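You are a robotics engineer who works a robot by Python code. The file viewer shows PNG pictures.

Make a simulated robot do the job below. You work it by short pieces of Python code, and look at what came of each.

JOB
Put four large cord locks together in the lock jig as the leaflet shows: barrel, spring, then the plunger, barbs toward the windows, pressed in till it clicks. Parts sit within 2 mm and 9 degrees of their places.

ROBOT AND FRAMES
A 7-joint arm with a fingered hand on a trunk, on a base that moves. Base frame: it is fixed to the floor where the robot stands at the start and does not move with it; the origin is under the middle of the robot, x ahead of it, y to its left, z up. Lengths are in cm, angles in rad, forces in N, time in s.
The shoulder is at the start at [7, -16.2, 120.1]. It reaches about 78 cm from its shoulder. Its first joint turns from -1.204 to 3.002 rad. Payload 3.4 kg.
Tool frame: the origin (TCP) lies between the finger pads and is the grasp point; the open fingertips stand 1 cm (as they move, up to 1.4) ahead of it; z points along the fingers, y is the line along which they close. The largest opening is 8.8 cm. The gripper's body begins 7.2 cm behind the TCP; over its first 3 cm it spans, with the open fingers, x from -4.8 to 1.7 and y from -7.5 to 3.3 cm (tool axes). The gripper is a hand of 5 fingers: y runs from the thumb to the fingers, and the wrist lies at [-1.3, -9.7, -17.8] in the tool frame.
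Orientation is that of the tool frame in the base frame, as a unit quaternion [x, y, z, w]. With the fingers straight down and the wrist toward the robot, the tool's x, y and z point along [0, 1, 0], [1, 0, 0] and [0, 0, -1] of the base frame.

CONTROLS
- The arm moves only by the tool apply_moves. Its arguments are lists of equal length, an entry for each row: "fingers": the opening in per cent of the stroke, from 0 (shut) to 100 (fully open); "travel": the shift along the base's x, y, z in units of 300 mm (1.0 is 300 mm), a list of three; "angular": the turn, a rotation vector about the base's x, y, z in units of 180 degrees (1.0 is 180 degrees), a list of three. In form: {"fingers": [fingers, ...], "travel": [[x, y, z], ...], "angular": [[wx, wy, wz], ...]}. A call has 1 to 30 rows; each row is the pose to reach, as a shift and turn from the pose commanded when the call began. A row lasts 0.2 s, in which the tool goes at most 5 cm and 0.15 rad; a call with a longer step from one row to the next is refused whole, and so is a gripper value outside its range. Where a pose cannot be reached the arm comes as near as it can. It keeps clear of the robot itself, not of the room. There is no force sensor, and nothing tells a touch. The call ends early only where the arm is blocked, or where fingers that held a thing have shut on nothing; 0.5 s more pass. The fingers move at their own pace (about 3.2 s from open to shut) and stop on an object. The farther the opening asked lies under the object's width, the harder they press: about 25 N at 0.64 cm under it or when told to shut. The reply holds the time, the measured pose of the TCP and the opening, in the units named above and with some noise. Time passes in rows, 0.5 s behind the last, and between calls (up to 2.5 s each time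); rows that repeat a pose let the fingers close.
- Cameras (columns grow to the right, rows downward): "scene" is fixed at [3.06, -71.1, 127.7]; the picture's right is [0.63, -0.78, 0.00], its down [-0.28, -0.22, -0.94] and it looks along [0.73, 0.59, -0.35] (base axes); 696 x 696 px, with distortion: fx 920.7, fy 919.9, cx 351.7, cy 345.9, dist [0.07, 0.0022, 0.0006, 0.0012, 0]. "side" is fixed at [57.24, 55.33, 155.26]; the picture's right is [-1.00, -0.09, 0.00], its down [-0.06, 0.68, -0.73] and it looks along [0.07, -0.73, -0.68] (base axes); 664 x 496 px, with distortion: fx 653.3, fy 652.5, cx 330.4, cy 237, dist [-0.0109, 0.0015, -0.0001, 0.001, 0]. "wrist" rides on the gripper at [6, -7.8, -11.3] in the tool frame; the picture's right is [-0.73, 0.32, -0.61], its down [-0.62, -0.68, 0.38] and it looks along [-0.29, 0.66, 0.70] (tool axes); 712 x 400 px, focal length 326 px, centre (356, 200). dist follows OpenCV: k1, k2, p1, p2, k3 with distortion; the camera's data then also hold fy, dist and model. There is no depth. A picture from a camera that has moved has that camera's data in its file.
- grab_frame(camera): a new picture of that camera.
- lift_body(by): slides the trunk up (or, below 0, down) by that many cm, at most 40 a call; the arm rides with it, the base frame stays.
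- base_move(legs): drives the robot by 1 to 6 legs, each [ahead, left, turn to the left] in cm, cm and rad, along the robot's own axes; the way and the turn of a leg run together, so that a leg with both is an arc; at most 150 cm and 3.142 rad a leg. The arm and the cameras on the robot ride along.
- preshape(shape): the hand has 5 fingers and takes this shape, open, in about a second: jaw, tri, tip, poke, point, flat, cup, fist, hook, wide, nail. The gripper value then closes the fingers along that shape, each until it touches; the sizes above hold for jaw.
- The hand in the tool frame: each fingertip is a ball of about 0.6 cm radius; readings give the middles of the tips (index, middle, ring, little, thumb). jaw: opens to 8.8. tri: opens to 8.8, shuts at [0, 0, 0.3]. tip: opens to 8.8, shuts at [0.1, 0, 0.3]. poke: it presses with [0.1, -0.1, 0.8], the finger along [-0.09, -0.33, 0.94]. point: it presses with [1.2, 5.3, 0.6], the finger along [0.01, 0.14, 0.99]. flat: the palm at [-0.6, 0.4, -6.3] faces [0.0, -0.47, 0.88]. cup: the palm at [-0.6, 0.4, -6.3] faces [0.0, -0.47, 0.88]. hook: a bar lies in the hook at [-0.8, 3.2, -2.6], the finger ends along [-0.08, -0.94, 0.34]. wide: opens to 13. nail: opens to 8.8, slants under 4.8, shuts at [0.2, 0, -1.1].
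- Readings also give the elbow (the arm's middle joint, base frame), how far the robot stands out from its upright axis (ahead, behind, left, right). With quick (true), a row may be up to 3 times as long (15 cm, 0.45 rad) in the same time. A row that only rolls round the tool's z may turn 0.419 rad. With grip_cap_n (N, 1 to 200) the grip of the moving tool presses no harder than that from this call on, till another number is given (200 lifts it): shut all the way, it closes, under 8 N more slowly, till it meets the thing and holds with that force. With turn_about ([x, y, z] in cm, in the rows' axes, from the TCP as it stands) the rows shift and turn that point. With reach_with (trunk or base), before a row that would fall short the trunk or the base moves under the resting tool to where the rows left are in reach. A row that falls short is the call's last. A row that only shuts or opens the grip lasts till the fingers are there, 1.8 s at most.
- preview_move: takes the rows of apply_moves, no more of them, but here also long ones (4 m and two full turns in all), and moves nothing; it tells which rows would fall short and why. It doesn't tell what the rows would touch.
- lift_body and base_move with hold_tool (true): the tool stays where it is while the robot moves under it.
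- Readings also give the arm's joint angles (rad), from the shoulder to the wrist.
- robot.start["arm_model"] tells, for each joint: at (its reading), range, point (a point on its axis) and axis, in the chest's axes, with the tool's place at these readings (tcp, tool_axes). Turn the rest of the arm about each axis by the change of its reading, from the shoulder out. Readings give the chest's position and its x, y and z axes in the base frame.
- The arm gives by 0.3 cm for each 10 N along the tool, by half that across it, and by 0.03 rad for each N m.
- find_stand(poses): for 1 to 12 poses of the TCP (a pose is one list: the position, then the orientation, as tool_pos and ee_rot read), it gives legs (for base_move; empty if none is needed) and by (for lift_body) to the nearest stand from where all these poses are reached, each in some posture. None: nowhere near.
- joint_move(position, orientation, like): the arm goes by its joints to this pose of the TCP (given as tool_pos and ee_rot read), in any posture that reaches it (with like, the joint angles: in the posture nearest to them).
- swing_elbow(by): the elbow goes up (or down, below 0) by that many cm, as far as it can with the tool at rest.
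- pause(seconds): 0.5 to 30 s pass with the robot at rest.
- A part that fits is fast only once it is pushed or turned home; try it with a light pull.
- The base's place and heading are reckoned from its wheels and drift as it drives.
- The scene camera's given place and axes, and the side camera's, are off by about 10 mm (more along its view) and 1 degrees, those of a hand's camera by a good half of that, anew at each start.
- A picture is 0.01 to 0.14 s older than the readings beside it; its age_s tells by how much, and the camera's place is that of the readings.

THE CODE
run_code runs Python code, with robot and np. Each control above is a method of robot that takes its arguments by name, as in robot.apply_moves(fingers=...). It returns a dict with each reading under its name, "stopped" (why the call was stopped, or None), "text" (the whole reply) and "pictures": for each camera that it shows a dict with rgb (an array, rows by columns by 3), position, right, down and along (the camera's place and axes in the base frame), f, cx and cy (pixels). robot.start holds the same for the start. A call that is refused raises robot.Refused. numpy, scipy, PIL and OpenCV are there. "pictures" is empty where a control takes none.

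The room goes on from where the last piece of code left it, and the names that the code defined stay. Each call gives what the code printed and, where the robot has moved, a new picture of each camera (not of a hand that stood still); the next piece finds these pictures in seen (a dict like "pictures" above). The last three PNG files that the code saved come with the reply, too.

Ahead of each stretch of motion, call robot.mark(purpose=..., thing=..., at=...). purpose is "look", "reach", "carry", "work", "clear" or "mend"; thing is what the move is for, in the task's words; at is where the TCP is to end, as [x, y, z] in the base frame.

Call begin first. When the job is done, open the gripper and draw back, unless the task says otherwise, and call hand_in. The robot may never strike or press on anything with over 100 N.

Request:
begin()

```text
The code runs in /workdir/runs/start0.
t: 0.0
tool_pos: [26.13, -36.66, 108.69]
ee_rot: [0.707, 0.707, 0.001, 0.0]
finger_gap: 8.77
shape: jaw
fingertips: [[0.48, 4.92, 0.28], [-0.91, 5.04, 0.29], [-2.32, 5.05, 0.0], [-3.56, 4.81, -1.59], [-0.03, -4.96, 0.02]]
joint angles: [-1.161, 1.002, 1.674, 2.48, 1.573, -1.412, 0.347]
elbow: [-6.26, -43.49, 114.45]
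trunk travel left (down, up): [-68.7, 25.3]
robot x, y, heading: [0.02, -0.18, 0.0]
stands out: [32.5, 26.1, 26.1, 50.0]
chest position: [-0.1, -0.37, 120.0]
chest axes: [[1.0, 0.0, 0.0007], [0.0, 1.0, 0.0023], [-0.0007, -0.0023, 1.0]]
at 0 s; pictures: scene, wrist, side
```

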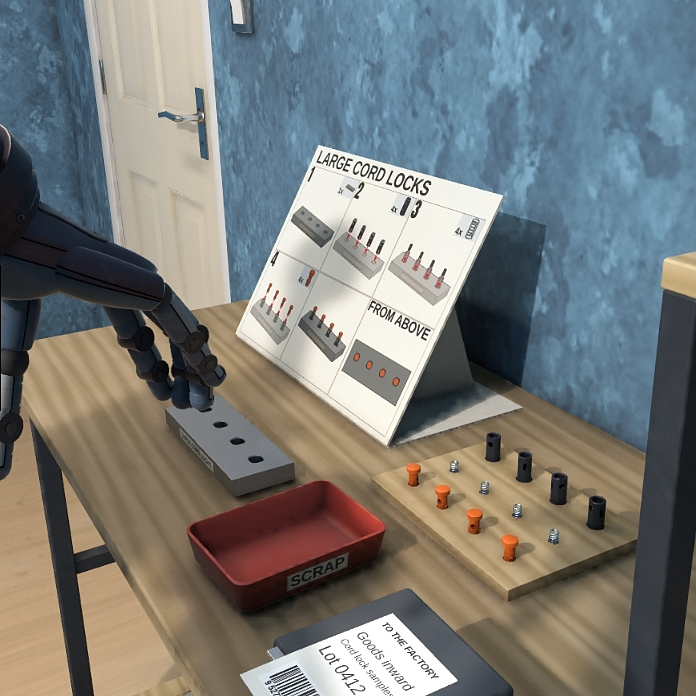

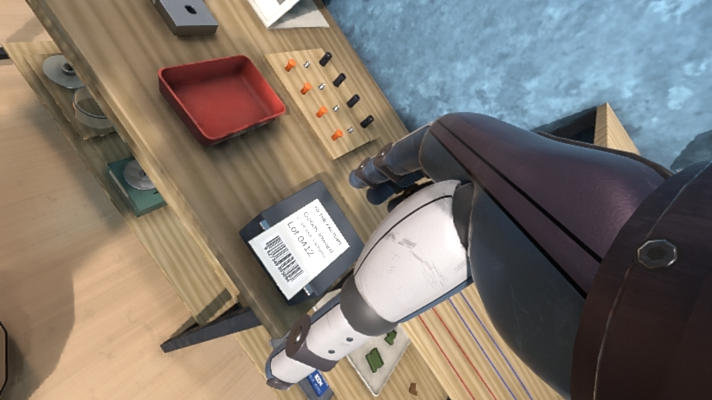

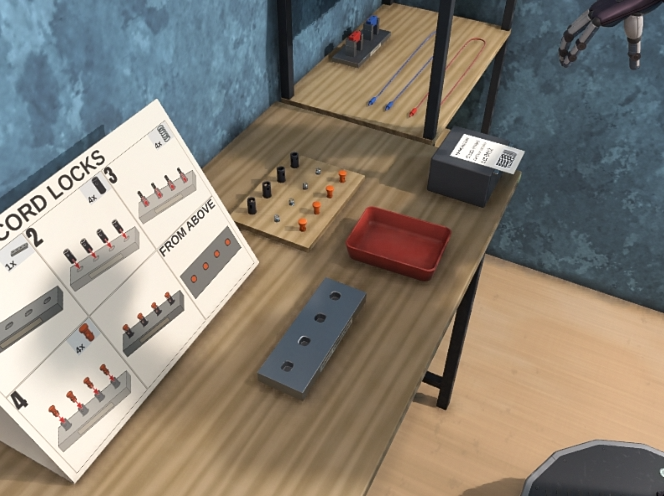

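```python
import cv2, json
from PIL import Image
s=robot.start
for k,v in s.items():
    if k!='pictures': print(k, v)
for k,p in s['pictures'].items():
    print(k,{a:(b if a!='rgb' else b.shape) for a,b in p.items()})
def crop(rgb,box,sc,name):
    im=Image.fromarray(np.asarray(rgb).astype(np.uint8)).crop(box); im=im.resize((im.width*sc,im.height*sc),Image.BICUBIC); im.save(name)
P=s['pictures']
crop(P['scene']['rgb'],(230,135,510,450),4,'a.png')
crop(P['scene']['rgb'],(390,415,630,585),6,'b.png')
crop(P['side']['rgb'],(0,90,270,496),3,'c.png')
```

```text
stopped None
text t: 0.0
tool_pos: [26.13, -36.66, 108.69]
ee_rot: [0.707, 0.707, 0.001, 0.0]
finger_gap: 8.77
shape: jaw
fingertips: [[0.48, 4.92, 0.28], [-0.91, 5.04, 0.29], [-2.32, 5.05, 0.0], [-3.56, 4.81, -1.59], [-0.03, -4.96, 0.02]]
joint angles: [-1.161, 1.002, 1.674, 2.48, 1.573, -1.412, 0.347]
elbow: [-6.26, -43.49, 114.45]
trunk travel left (down, up): [-68.7, 25.3]
robot x, y, heading: [0.02, -0.18, 0.0]
stands out: [32.5, 26.1, 26.1, 50.0]
chest position: [-0.1, -0.37, 120.0]
chest axes: [[1.0, 0.0, 0.0007], [0.0, 1.0, 0.0023], [-0.0007, -0.0023, 1.0]]
t 0.0
tool_pos [26.13, -36.66, 108.69]
ee_rot [0.707, 0.707, 0.001, 0.0]
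finger_gap 8.77
shape jaw
fingertips [[0.48, 4.92, 0.28], [-0.91, 5.04, 0.29], [-2.32, 5.05, 0.0], [-3.56, 4.81, -1.59], [-0.03, -4.96, 0.02]]
joint angles [-1.161, 1.002, 1.674, 2.48, 1.573, -1.412, 0.347]
elbow [-6.26, -43.49, 114.45]
trunk travel left (down, up) [-68.7, 25.3]
robot x, y, heading [0.02, -0.18, 0.0]
stands out [32.5, 26.1, 26.1, 50.0]
chest position [-0.1, -0.37, 120.0]
chest axes [[1.0, 0.0, 0.0007], [0.0, 1.0, 0.0023], [-0.0007, -0.0023, 1.0]]
arm_model {'at': [-1.16012, 1.00252, 1.67377, 2.48011, 1.57202, -1.41197, 0.3468], 'range': [[-1.15192, 2.96706], [-0.40143, 2.56563], [-2.56563, 2.56563], [0.03491, 2.51327], [-2.86234, 2.86234], [-1.41372, 1.41372], [-3.00197, 3.00197]], 'point': [[7.08, -9.23, 0.02], [7.08, -15.89, 0.03], [2.51, -23.7, -1.94], [-6.09, -43.46, -5.31], [1.67, -43.33, -1.11], [16.52, -37.34, 6.55], [19.83, -37.35, 2.16]], 'axis': [[0.0, -1.0, 0.0023], [-0.3987, 0.0021, 0.9171], [-0.4936, -0.8433, -0.2126], [-0.476, 0.0573, 0.8776], [0.8366, 0.3372, 0.4317], [0.2718, -0.9398, 0.2073], [0.602, -0.0021, -0.7985]], 'slides': [False, False, False, False, False, False, False], 'tcp': [26.21, -36.13, -11.23], 'tool_axes': [[-0.0004, 1.0, -0.0029], [1.0, 0.0004, 0.0002], [0.0002, -0.0029, -1.0]]}
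scene {'position': array([  3.06, -71.1 , 127.7 ]), 'right': array([ 0.629 , -0.7774,  0.    ]), 'down': array([-0.2756, -0.223 , -0.9351]), 'along': array([ 0.7269,  0.5882, -0.3545]), 'f': 920.7, 'cx': 351.7, 'cy': 345.9, 'fy': 919.9, 'dist': array([0.07  , 0.0022, 0.0006, 0.0012, 0.    ]), 'model': 'radial', 'age_s': 0.097, 'rgb': (696, 696, 3)}
wrist {'position': array([ 18.26, -30.83, 120.04]), 'right': array([ 0.3229, -0.7264,  0.6067]), 'down': array([-0.6804, -0.6238, -0.3847]), 'along': array([ 0.6578, -0.2886, -0.6957]), 'f': 325.5, 'cx': 356.0, 'cy': 200.0, 'age_s': 0.051, 'rgb': (400, 712, 3)}
side {'position': array([ 57.24,  55.33, 155.26]), 'right': array([-0.996, -0.089,  0.   ]), 'down': array([-0.0606,  0.6781, -0.7325]), 'along': array([ 0.0652, -0.7296, -0.6808]), 'f': 653.3, 'cx': 330.4, 'cy': 237.0, 'fy': 652.5, 'dist': array([-0.0109,  0.0015, -0.0001,  0.001 ,  0.    ]), 'model': 'radial', 'age_s': 0.078, 'rgb': (496, 664, 3)}
at 0 s; pictures: a.png, b.png, c.png
```

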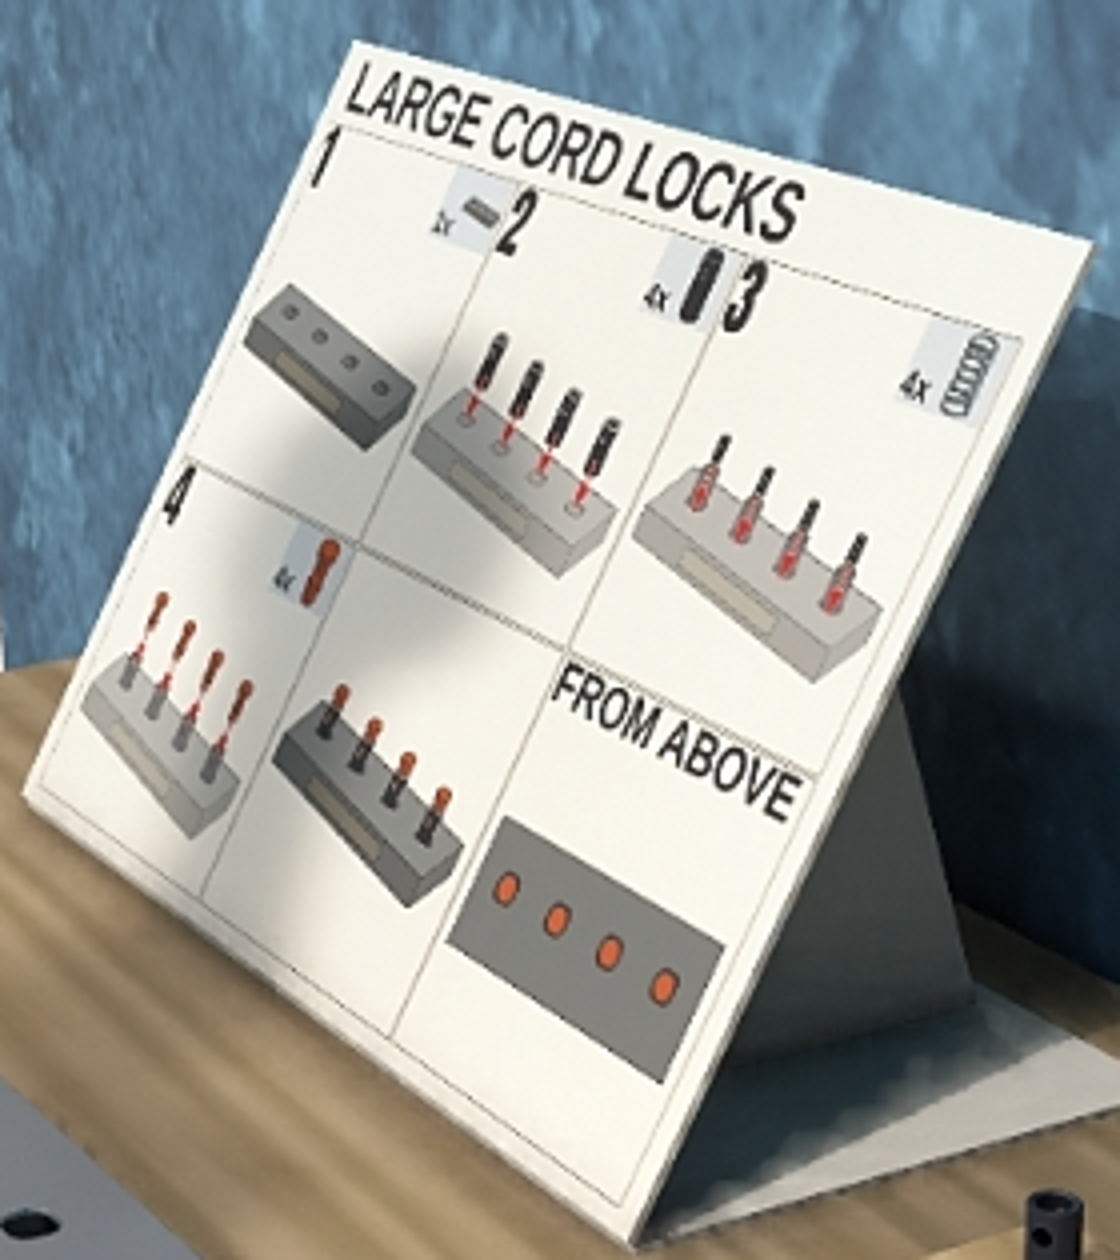

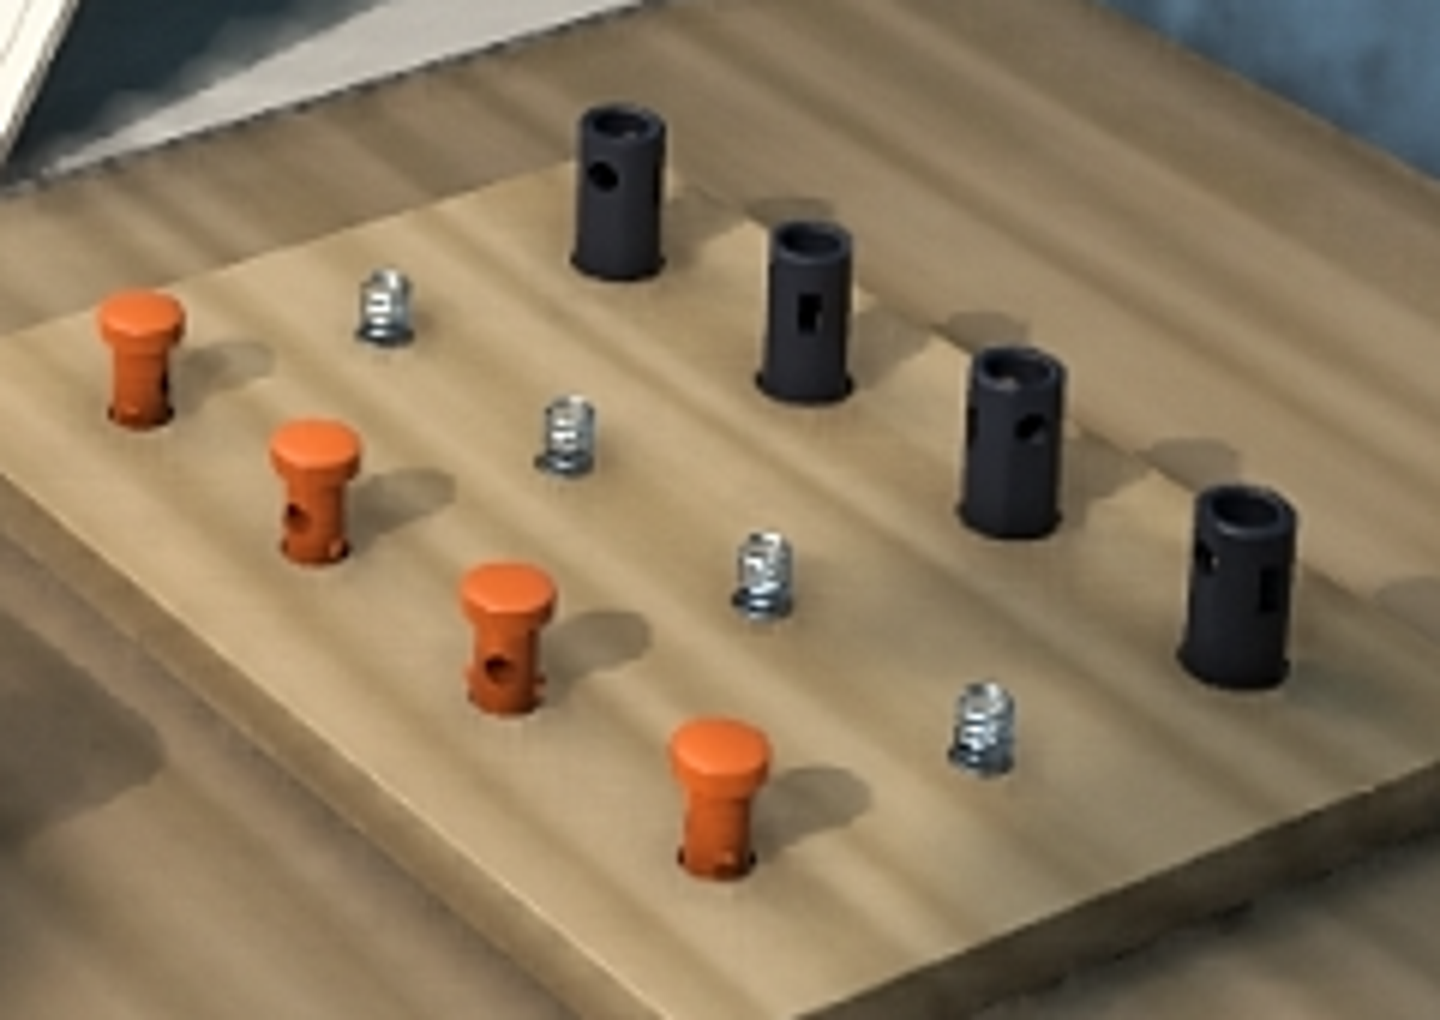

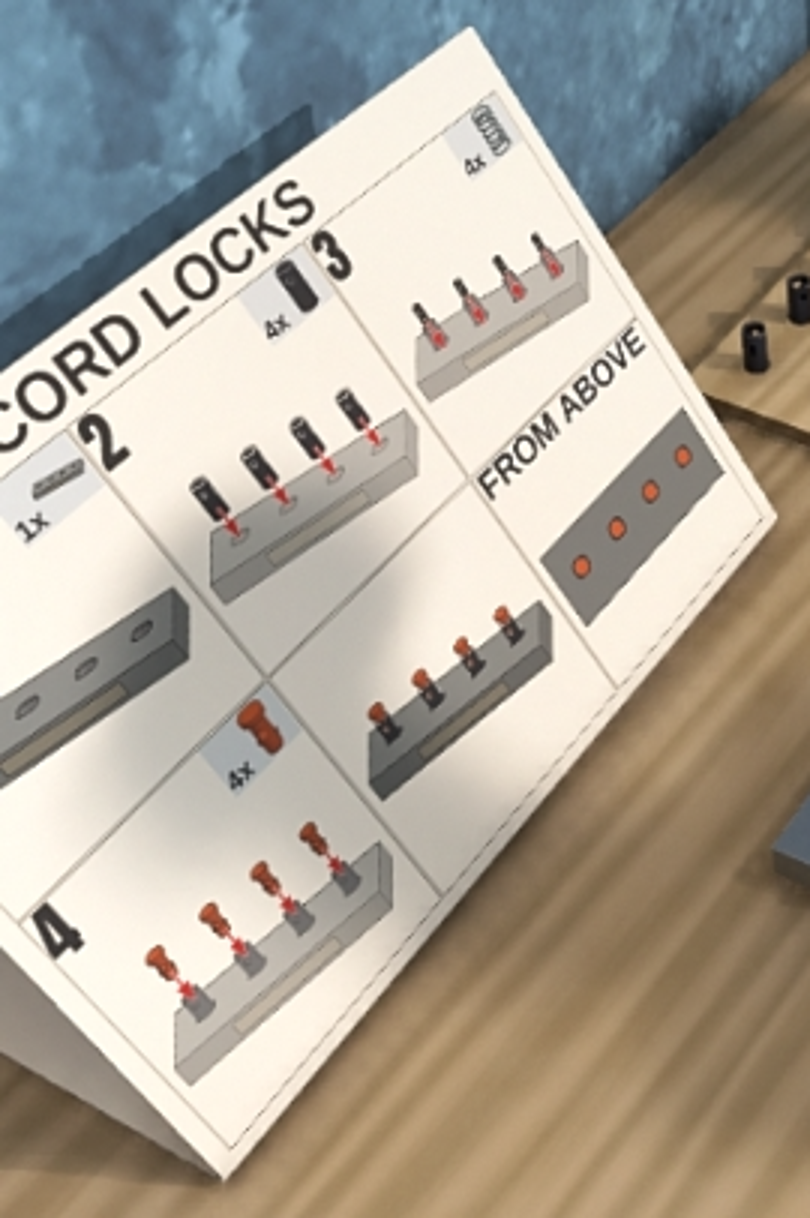

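```python
import time
def grab(cam,n=1):
    acc=None
    for i in range(n):
        r=robot.grab_frame(camera=cam); p=r['pictures'][cam]
        a=np.asarray(p['rgb']).astype(np.float32)
        acc=a if acc is None else acc+a
    q=dict(p); q['rgb']=acc/n; q['r']=r
    return q
t0=time.time()
S0=grab('scene',12); D0=grab('side',12); W0=grab('wrist',12)
print(time.time()-t0, S0['r']['text'])
def crop(rgb,box,sc,name=None,gamma=1.0,interp=cv2.INTER_CUBIC):
    a=np.asarray(rgb,dtype=np.float32)[box[1]:box[3],box[0]:box[2]]
    a=cv2.resize(a,None,fx=sc,fy=sc,interpolation=interp)
    a=(np.clip(a/255,0,1)**gamma*255).astype(np.uint8)
    if name: Image.fromarray(a).save(name)
    return a
crop(S0['rgb'],(160,385,310,505),8,'a.png',0.8)
crop(D0['rgb'],(250,270,375,405),8,'b.png',0.8)
crop(D0['rgb'],(225,140,375,255),8,'c.png',0.7)
```

```text
11.74837875366211 taken
at 0 s; pictures: a.png, b.png, c.png
```

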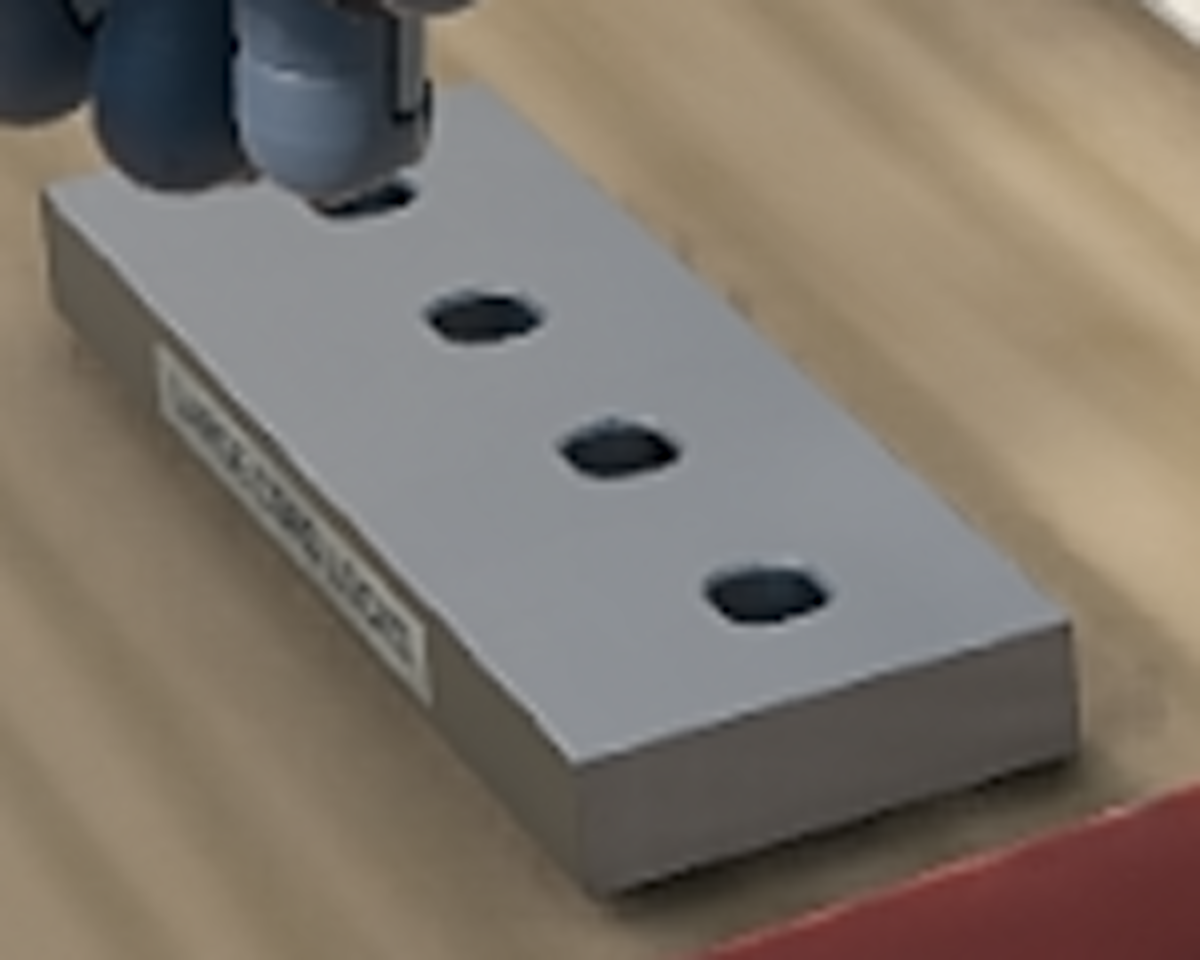

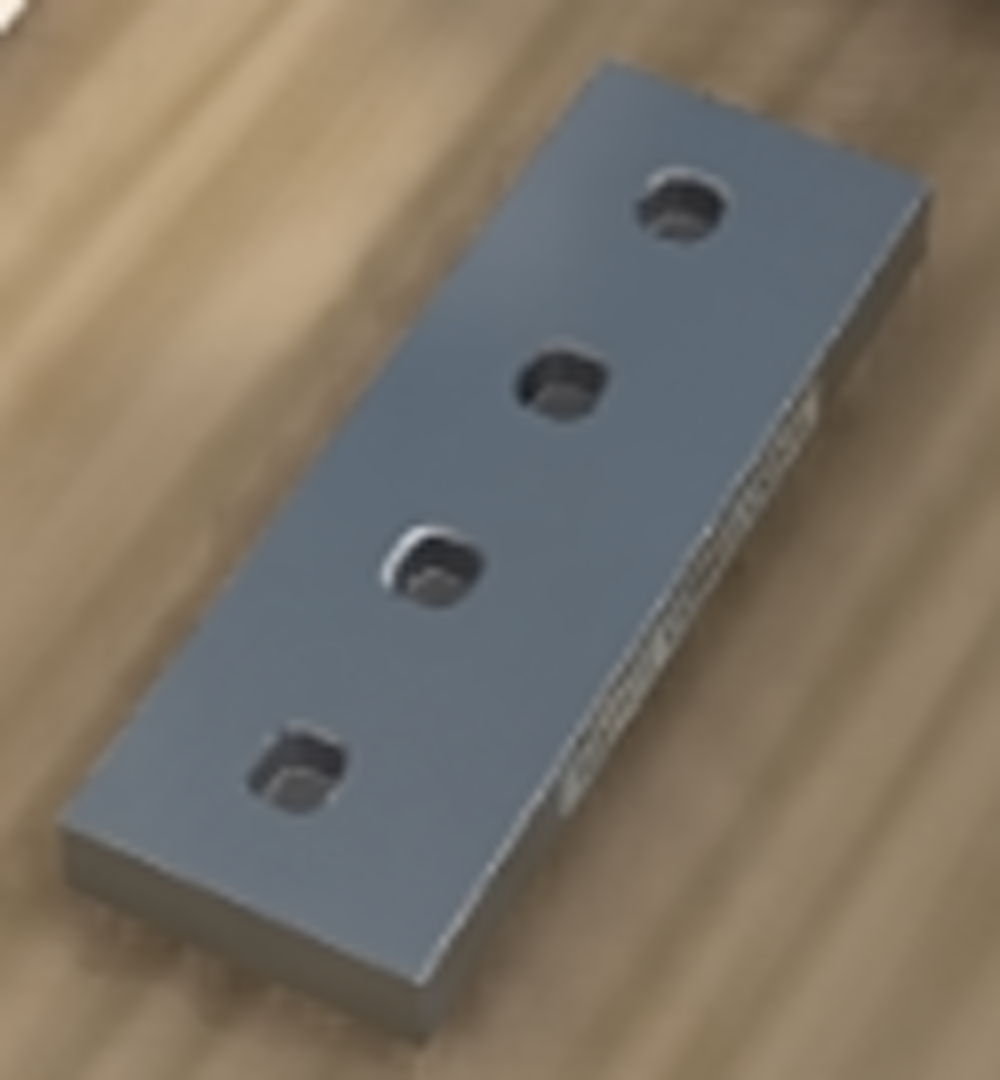

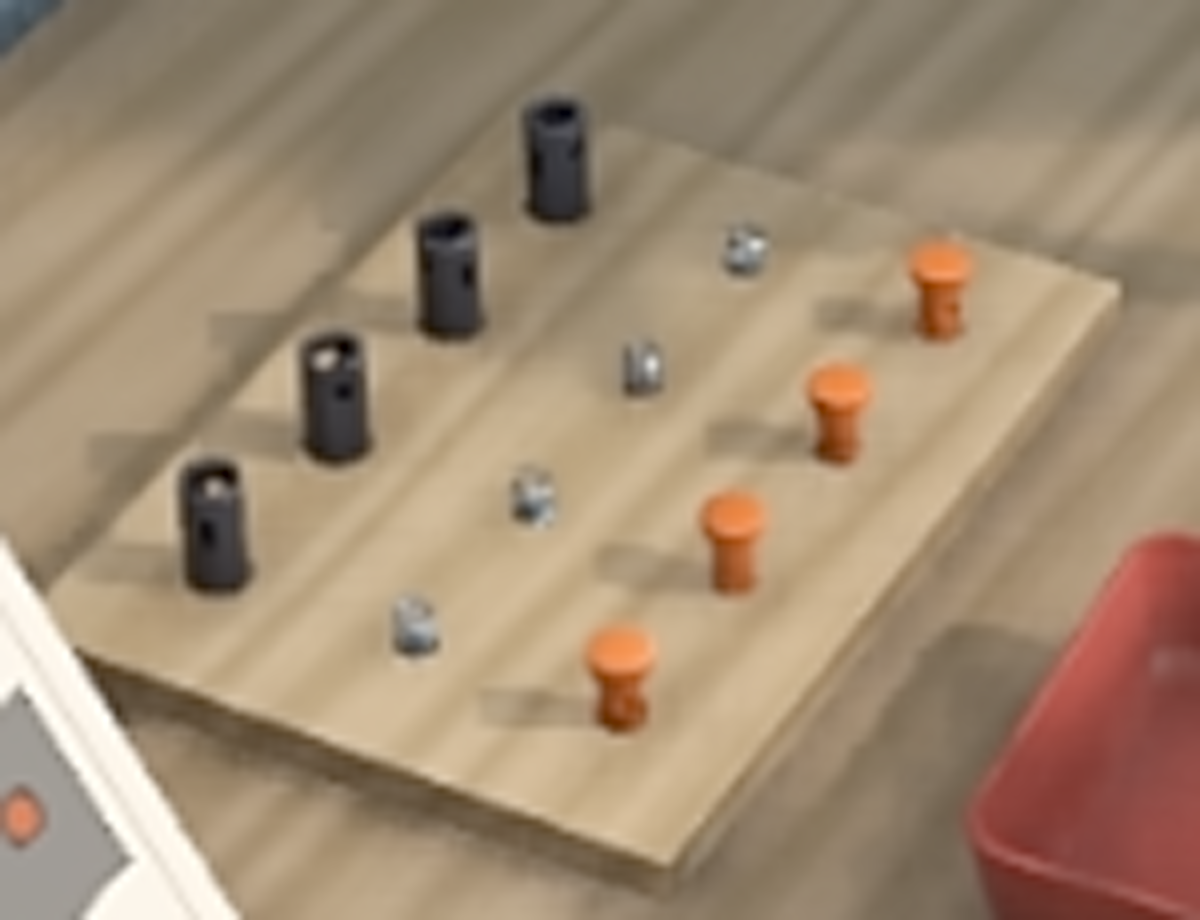

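```python
from scipy.spatial.transform import Rotation as Rot
from scipy.optimize import least_squares
class Cam:
    def __init__(s,p):
        s.C=np.array(p['position'],float)
        R=np.array([p['right'],p['down'],p['along']],float).T
        u,_,vt=np.linalg.svd(R); s.R=u@vt
        s.fx=p['f']; s.fy=p.get('fy',p['f']); s.cx=p['cx']; s.cy=p['cy']; s.dist=np.array(p.get('dist',np.zeros(5)),float)
    def copy(s):
        import copy; return copy.deepcopy(s)
    def proj(s,X):
        X=np.asarray(X,float); q=(X-s.C)@s.R
        x=q[...,0]/q[...,2]; y=q[...,1]/q[...,2]
        k1,k2,p1,p2,k3=s.dist; r2=x*x+y*y; d=1+k1*r2+k2*r2*r2+k3*r2**3
        xd=x*d+2*p1*x*y+p2*(r2+2*x*x); yd=y*d+p1*(r2+2*y*y)+2*p2*x*y
        return np.stack([s.fx*xd+s.cx,s.fy*yd+s.cy],-1)
    def ray(s,uv):
        uv=np.asarray(uv,float); xd=(uv[...,0]-s.cx)/s.fx; yd=(uv[...,1]-s.cy)/s.fy
        x=xd.copy(); y=yd.copy(); k1,k2,p1,p2,k3=s.dist
        for i in range(8):
            r2=x*x+y*y; d=1+k1*r2+k2*r2*r2+k3*r2**3
            x,y=(xd-2*p1*x*y-p2*(r2+2*x*x))/d,(yd-p1*(r2+2*y*y)-2*p2*x*y)/d
        v=np.stack([x,y,np.ones_like(x)],-1)@s.R.T
        return v/np.linalg.norm(v,axis=-1,keepdims=True)
    def onz(s,uv,z):
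        v=s.ray(uv); t=(z-s.C[2])/v[...,2]; return s.C+v*t[...,None]
    def moved(s,d):
        c=s.copy(); c.C=s.C+d[:3]; c.R=Rot.from_rotvec(d[3:6]).as_matrix()@s.R; return c
def tri(obs):
    A=np.zeros((3,3)); b=np.zeros(3)
    for c,uv in obs:
        v=c.ray(uv); M=np.eye(3)-np.outer(v,v); A+=M; b+=M@c.C
    X=np.linalg.solve(A,b)
    return X,[np.round(c.proj(X)-uv,1) for c,uv in obs]
cS=Cam(S0); cD=Cam(D0); cW=Cam(W0)
def px(box,sc,u,v): return np.array([box[0]+(u+.5)/sc-.5,box[1]+(v+.5)/sc-.5])
sb=lambda u,v:px((390,415),6,u,v); db=lambda u,v:px((225,140),8,u,v)
sj=lambda u,v:px((160,385),8,u,v); dj=lambda u,v:px((250,270),8,u,v)
pts={'P1':(sb(141,311),db(621,650)),'P2':(sb(316,441),db(733,513)),'P3':(sb(509,586),db(839,384)),'P4':(sb(721,744),db(940,260)),
'B1':(sb(622,122),db(211,477)),'B2':(sb(811,240),db(331,350)),'B3':(sb(1017,367),db(447,229)),'B4':(sb(1246,508),db(556,113)),
'S1':(sb(385,335),db(417,640)),'S2':(sb(565,462),db(534,508)),'S3':(sb(762,603),db(644,382)),'S4':(sb(981,759),db(746,260)),
'H1':(sj(360,195),dj(298,769)),'H2':(sj(483,315),dj(433,565)),'H3':(sj(619,448),dj(562,381)),'H4':(sj(766,593),dj(682,204)),
'J1':(sj(42,188),dj(425,985)),'J2':(sj(577,768),dj(930,186)),'J3':(sj(1072,620),dj(610,57)),'J4':(sj(478,80),dj(58,822)),
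'L1':(px((230,135),4,1097,243),px((0,90),3,472,27)),'L2':(px((230,135),4,630,1248),px((0,90),3,775,517)),'L3':(px((230,135),4,23,797),px((0,90),3,226,1178))}
for k,(a,b) in pts.items():
    X,e=tri([(cS,a),(cD,b)]); print(k,X.round(2),e, cW.proj(X).round(1))
crop(W0['rgb'],(140,0,400,170),5,'a.png',0.8)
crop(S0['rgb'],(475,425,615,540),10,'b.png',0.55)
crop(S0['rgb'],(400,455,530,570),10,'c.png',0.9)
```

```text
P1 [ 69.34 -24.83  84.14] [array([-3.2,  2.8]), array([-1.6, -1.9])] [300.8  58.6]
P2 [ 67.53 -29.44  84.14] [array([-3.6,  3.2]), array([-1.7, -2.1])] [316.7  82.5]
P3 [ 65.7  -34.07  84.13] [array([-4. ,  3.6]), array([-1.7, -2.2])] [332.6 106.3]
P4 [ 63.85 -38.69  84.17] [array([-4.4,  4. ]), array([-1.7, -2.2])] [348.5 129.9]
B1 [ 78.45 -28.43  85.18] [array([-3.,  3.]), array([-1.5, -2.1])] [338.2  50.3]
B2 [ 76.65 -33.03  85.13] [array([-3.4,  3.3]), array([-1.5, -2.2])] [352.3  71.9]
B3 [ 74.8  -37.62  85.14] [array([-3.8,  3.8]), array([-1.6, -2.4])] [366.4  93.2]
B4 [ 72.96 -42.25  85.16] [array([-4.3,  4.3]), array([-1.6, -2.5])] [380.6 114.6]
S1 [ 73.94 -26.69  82.41] [array([-2.9,  2.6]), array([-1.5, -1.8])] [314.5  62.7]
S2 [ 72.09 -31.29  82.41] [array([-3.4,  3.1]), array([-1.6, -2. ])] [329.   84.7]
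S3 [ 70.24 -35.9   82.42] [array([-3.8,  3.5]), array([-1.6, -2.1])] [343.6 106.6]
S4 [ 68.42 -40.54  82.44] [array([-3.9,  3.6]), array([-1.5, -2.1])] [358.3 128.5]
H1 [67.89  3.49 82.89] [array([-1.3,  0.8]), array([-1. , -0.9])] [145.4 -73.9]
H2 [66.13 -0.95 82.96] [array([-1.3,  0.8]), array([-0.9, -0.8])] [163.7 -47.1]
H3 [64.37 -5.36 82.93] [array([-1.9,  1.2]), array([-1.2, -1.1])] [181.8 -20. ]
H4 [62.6  -9.84 82.93] [array([-2.2,  1.4]), array([-1.3, -1.2])] [200.    7.1]
J1 [65.29  7.44 82.79] [array([-1.5,  0.8]), array([-1.2, -1. ])] [105.8 -95.2]
J2 [ 58.08 -10.94  82.7 ] [array([-2.8,  1.7]), array([-1.6, -1.4])] [186.1  23.8]
J3 [ 64.34 -13.5   82.98] [array([-2.7,  1.9]), array([-1.6, -1.6])] [227.4  22.2]
J4 [71.68  5.   83.  ] [array([-1.1,  0.7]), array([-0.8, -0.8])] [154.9 -86.1]
L1 [ 88.67 -22.34 107.62] [array([-1.8,  2.7]), array([-1.1, -2.3])] [ 412.  -100.2]
L2 [ 75.52 -17.16  81.49] [array([-2.1,  1.7]), array([-1.2, -1.4])] [276.3  24.4]
L3 [90.59 21.59 81.66] [array([-0.1,  0.1]), array([-0.1, -0.1])] [ 146.9 -169.5]
at 0 s; pictures: a.png, b.png, c.png
```

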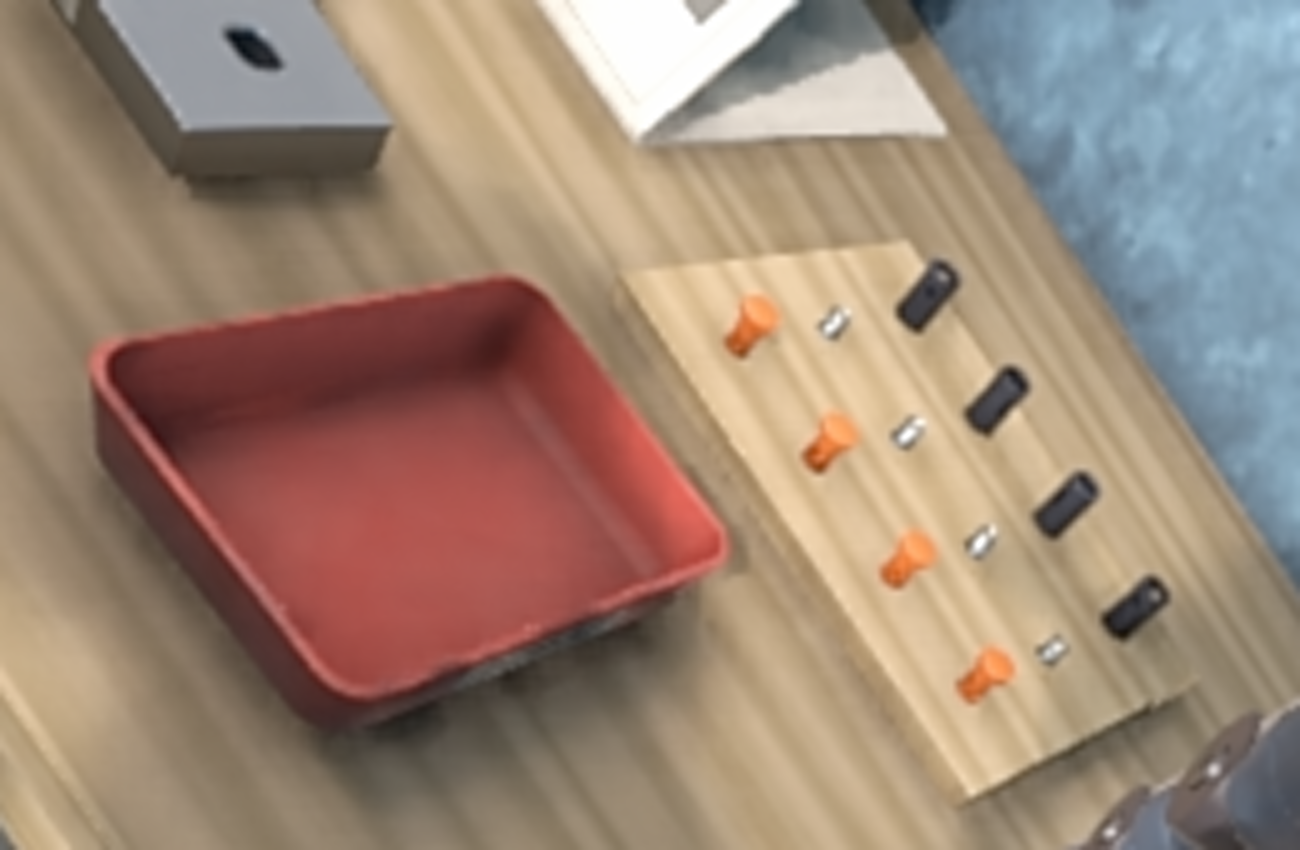

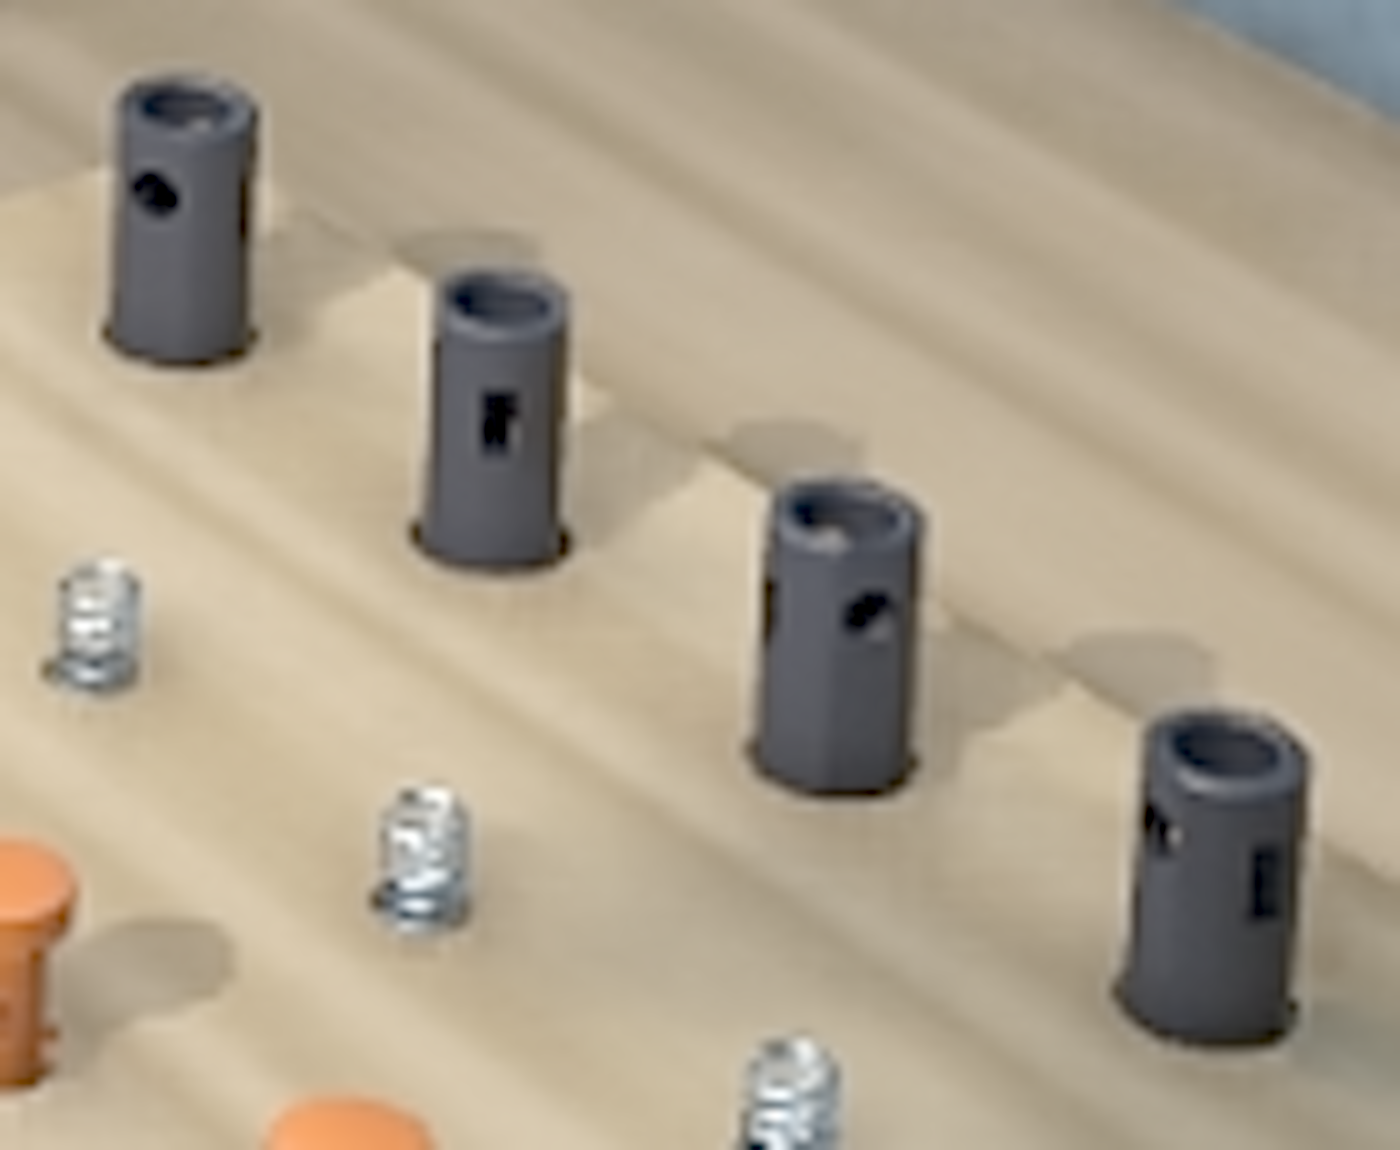

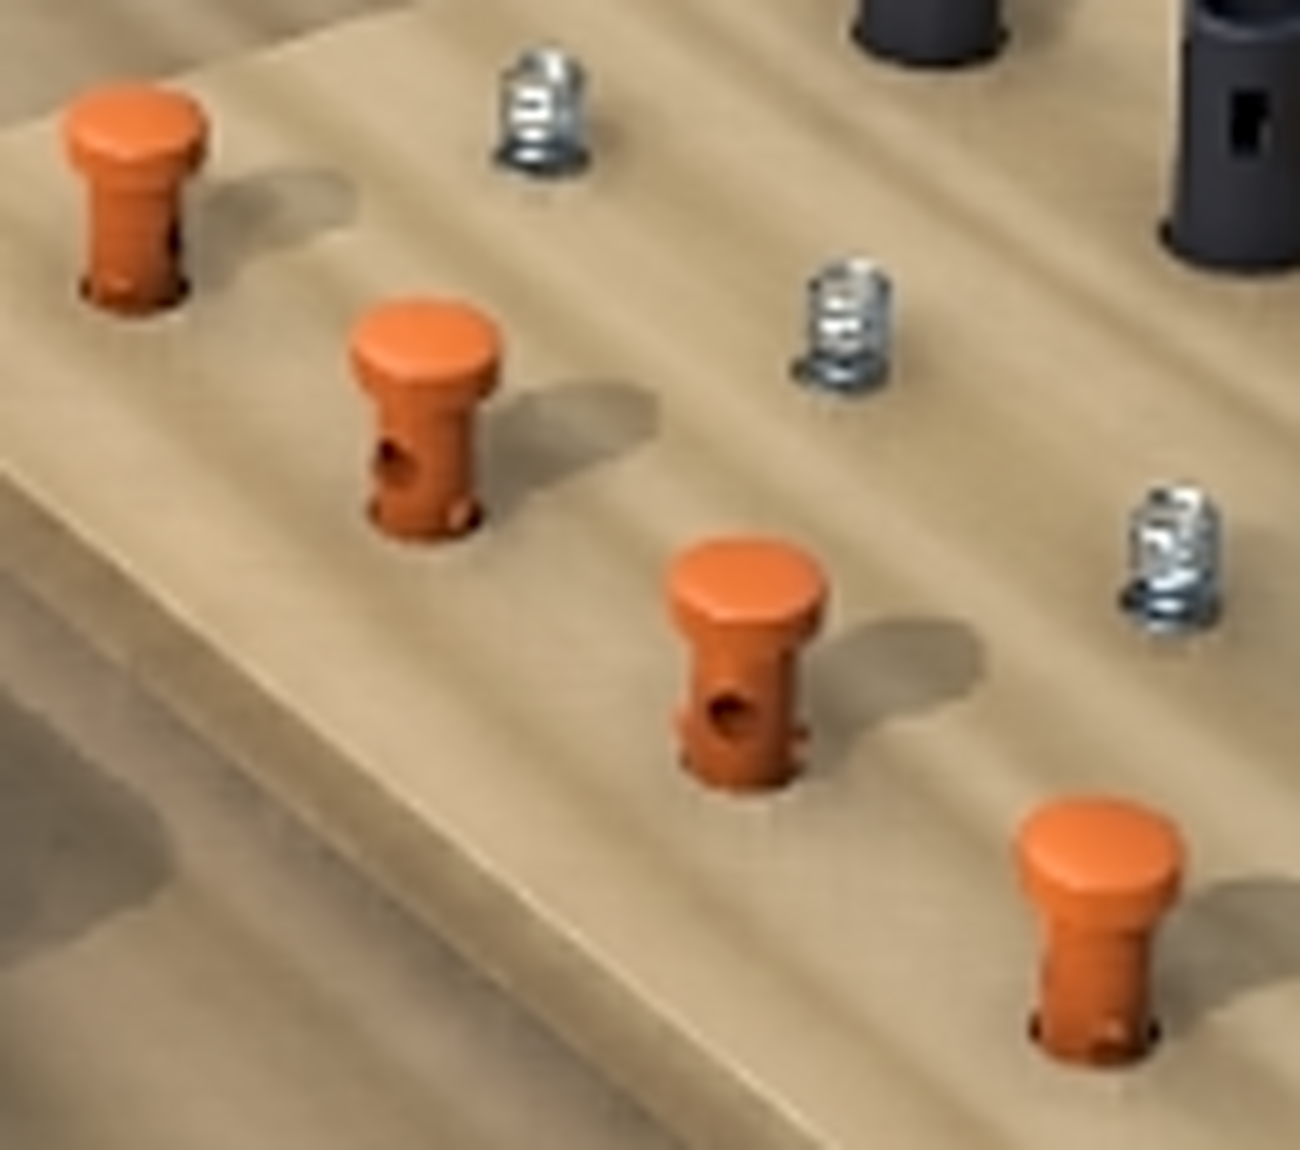

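```python
ww=lambda u,v:px((140,0),5,u,v)
wobs={'P1':ww(760,313),'P2':ww(839,431),'P3':ww(918,549),'P4':ww(996,666),'B1':ww(946,272),'B2':ww(1016,379),'B3':ww(1085,485),'B4':ww(1156,590),
'H4':ww(253,48),'J2':ww(184,131),'J3':ww(392,125),'L2':ww(637,141)}
keys=list(pts); X0=np.array([tri([(cS,pts[k][0]),(cD,pts[k][1])])[0] for k in keys])
def res(x):
    a=cS.moved(x[:6]); b=cD.moved(x[6:12]); w=cW.moved(x[12:18]); X=x[18:].reshape(-1,3); r=[]
    for i,k in enumerate(keys):
        sg=0.3 if k[0] in 'PBH' else 0.6
        r+=list((a.proj(X[i])-pts[k][0])/sg)+list((b.proj(X[i])-pts[k][1])/sg)
        if k in wobs: r+=list((w.proj(X[i])-wobs[k])/0.5)
    for g in ['P','B','S','HJ']:
        z=np.array([X[i,2] for i,k in enumerate(keys) if k[0] in g]); r+=list((z-z.mean())/0.02)
    r+=list(x[:3]/0.7)+list(x[3:6]/0.012)+list(x[6:9]/0.7)+list(x[9:12]/0.012)+list(x[12:15]/0.4)+list(x[15:18]/0.007)
    return np.array(r)
o=least_squares(res,np.r_[np.zeros(18),X0.ravel()]); x=o.x
print(o.cost,x[:18].round(3)); cov=np.linalg.inv(o.jac.T@o.jac); print(np.sqrt(np.diag(cov))[18:21])
cS1=cS.moved(x[:6]); cD1=cD.moved(x[6:12]); X1=dict(zip(keys,x[18:].reshape(-1,3)))
for k in keys: print(k,X1[k].round(2))
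def rect(cam,rgb,c,half,res_=60,gamma=1.0):
    # view from above: up = +x, left = +y
    n0=int(2*half[0]*res_); n1=int(2*half[1]*res_)
    gx=c[0]+half[0]-(np.arange(n0)+.5)/res_; gy=c[1]+half[1]-(np.arange(n1)+.5)/res_
    G=np.stack(list(np.meshgrid(gx,gy,indexing='ij'))+[np.full((n0,n1),c[2])],-1)
    uv=cam.proj(G).astype(np.float32)
    a=cv2.remap(np.asarray(rgb,np.float32),uv[...,0],uv[...,1],cv2.INTER_CUBIC)
    return (np.clip(a/255,0,1)**gamma*255).astype(np.uint8)
rows=[np.hstack([rect(c,im['rgb'],X1[k],(1.6,1.6),100,0.8) for k in ['H1','H2','H3','H4']]) for c,im in [(cS1,S0),(cD1,D0)]]
Image.fromarray(np.vstack(rows)).save('a.png')
Image.fromarray(np.hstack([rect(c,im['rgb'],[68,-20,80.9],(30,42),9,0.8) for c,im in [(cS1,S0),(cD1,D0)]])).save('b.png')
```

```text
11.850128013764365 [ 0.008  0.269 -0.536  0.012  0.02  -0.004  0.067  0.167 -0.087  0.004
  0.014  0.01  -0.025 -0.142  0.203 -0.007 -0.005 -0.002]
[0.53751796 0.41101208 0.54947158]
P1 [ 68.93 -24.46  83.08]
P2 [ 67.13 -29.07  83.08]
P3 [ 65.31 -33.71  83.07]
P4 [ 63.49 -38.31  83.08]
B1 [ 78.16 -28.03  83.84]
B2 [ 76.36 -32.64  83.83]
B3 [ 74.53 -37.25  83.83]
B4 [ 72.71 -41.88  83.83]
S1 [ 73.53 -26.28  81.21]
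S2 [ 71.7  -30.88  81.22]
S3 [ 69.86 -35.5   81.22]
S4 [ 68.04 -40.13  81.22]
H1 [67.32  3.87 82.14]
H2 [65.57 -0.57 82.15]
H3 [63.82 -5.   82.15]
H4 [62.06 -9.47 82.15]
J1 [64.7   7.82 82.14]
J2 [ 57.48 -10.66  82.13]
J3 [ 63.84 -13.13  82.14]
J4 [71.13  5.4  82.14]
L1 [ 88.88 -22.12 106.18]
L2 [ 75.05 -16.73  80.34]
L3 [90.11 22.14 80.5 ]
at 0 s; pictures: a.png, b.png
```

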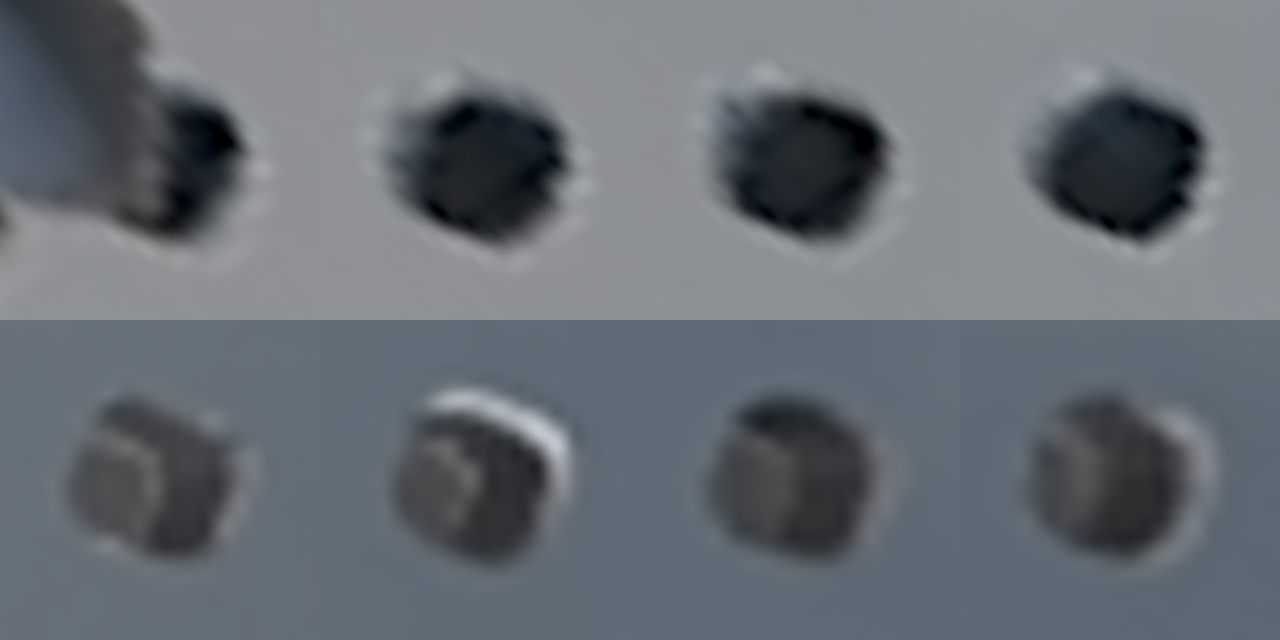

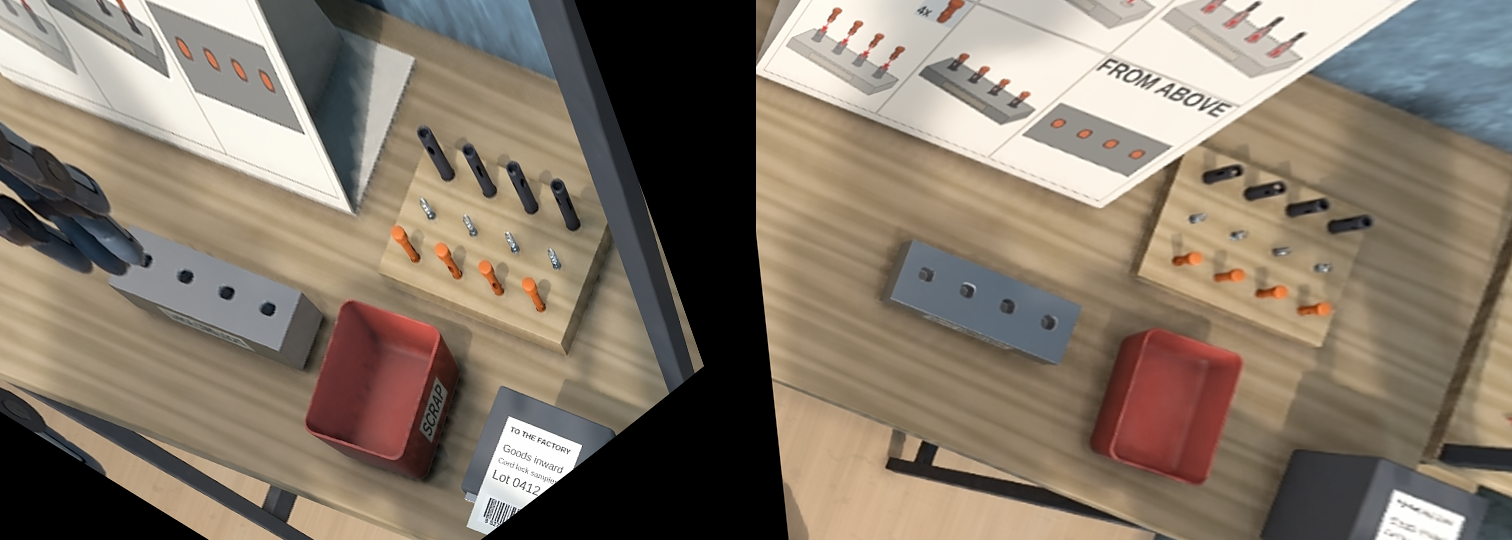

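```python
TH=np.radians(-21.5); U=np.array([np.cos(TH),np.sin(TH),0]); V=np.array([-np.sin(TH),np.cos(TH),0])
def uv_(X): return np.round([X@U,X@V,X[2]],1)
for n,p in dict(post1=(287,98),post2=(431,139),tcorner=(520,175),edge=(362,494),leg=(443,408),box=(483,208),box2=(428,188),wall=(215,150)).items():
    X=cD1.onz(np.array(p,float),80.1 if n!='leg' else 0); print(n,X.round(1),uv_(X))
for n,(a,b) in dict(tray1=((190,527),(436,269)),tray2=((325,481),(349,243)),tray3=((384,526),(372,208)),tray4=((240,585),(450,230)),boxtop=((407,588),(430,160))).items():
    X,e=tri([(cS1,np.array(a,float)),(cD1,np.array(b,float))]); print(n,X.round(1),uv_(X),e)
R0=Rot.from_matrix(np.array([[0,1,0],[1,0,0],[0,0,-1]],float).T)
def ori(yaw): return Rot.from_euler('z',yaw,degrees=True)*R0
def pose(p,yaw): return [float(a) for a in list(p)+list(ori(yaw).as_quat())]
ps=[pose(X1['B1']-[0,0,.5],-1),pose(X1['B2']-[0,0,.5],-60),pose(X1['B3']-[0,0,.5],55),pose(X1['B4']-[0,0,.5],-30),
    pose(X1['B1']+[0,0,6],-1),pose(X1['B2']+[0,0,6],-60),pose(X1['B3']+[0,0,6],55),pose(X1['H1']+[0,0,2],-21.5),pose(X1['H4']+[0,0,2],-21.5),pose(X1['H4']+[0,0,9],-21.5),pose(X1['P1'],-75),pose(X1['P3'],16)]
r=robot.find_stand(poses=ps); print(r['text'])
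print([m for m in dir(robot) if not m.startswith('_')])
```

```text
post1 [ 77.9 -67.1  80.1] [ 97.  -33.9  80.1]
post2 [ 46.9 -55.2  80.1] [ 63.9 -34.1  80.1]
tcorner [ 30.4 -45.3  80.1] [ 44.9 -31.   80.1]
edge [56.  19.7 80.1] [44.9 38.9 80.1]
leg [ 34.3 -45.    0. ] [ 48.4 -29.3   0. ]
box [ 38.  -34.8  80.1] [ 48.1 -18.4  80.1]
box2 [ 47.7 -39.3  80.1] [ 58.8 -19.1  80.1]
wall [ 89.  -46.4  80.1] [ 99.8 -10.5  80.1]
tray1 [ 47.4 -15.5  83.5] [49.8  2.9 83.5] [array([-3.8,  2.1]), array([-2. , -1.4])]
tray2 [ 60.9 -19.8  83.4] [63.9  3.9 83.4] [array([-1.2,  0.9]), array([-0.6, -0.7])]
tray3 [ 57.8 -28.9  83.4] [64.4 -5.7 83.4] [array([-2.7,  2.1]), array([-1.2, -1.3])]
tray4 [ 44.7 -24.8  83.3] [50.7 -6.7 83.3] [array([-0.8,  0.5]), array([-0.4, -0.3])]
boxtop [ 48.2 -38.5  87. ] [ 58.9 -18.2  87. ] [array([-0.2,  0.2]), array([-0.1, -0.1])]
legs: [[22.5, -7.5, 0.0]]
by: -10.0
['Refused', 'start']
at 0 s; pictures: scene, wrist, side
```

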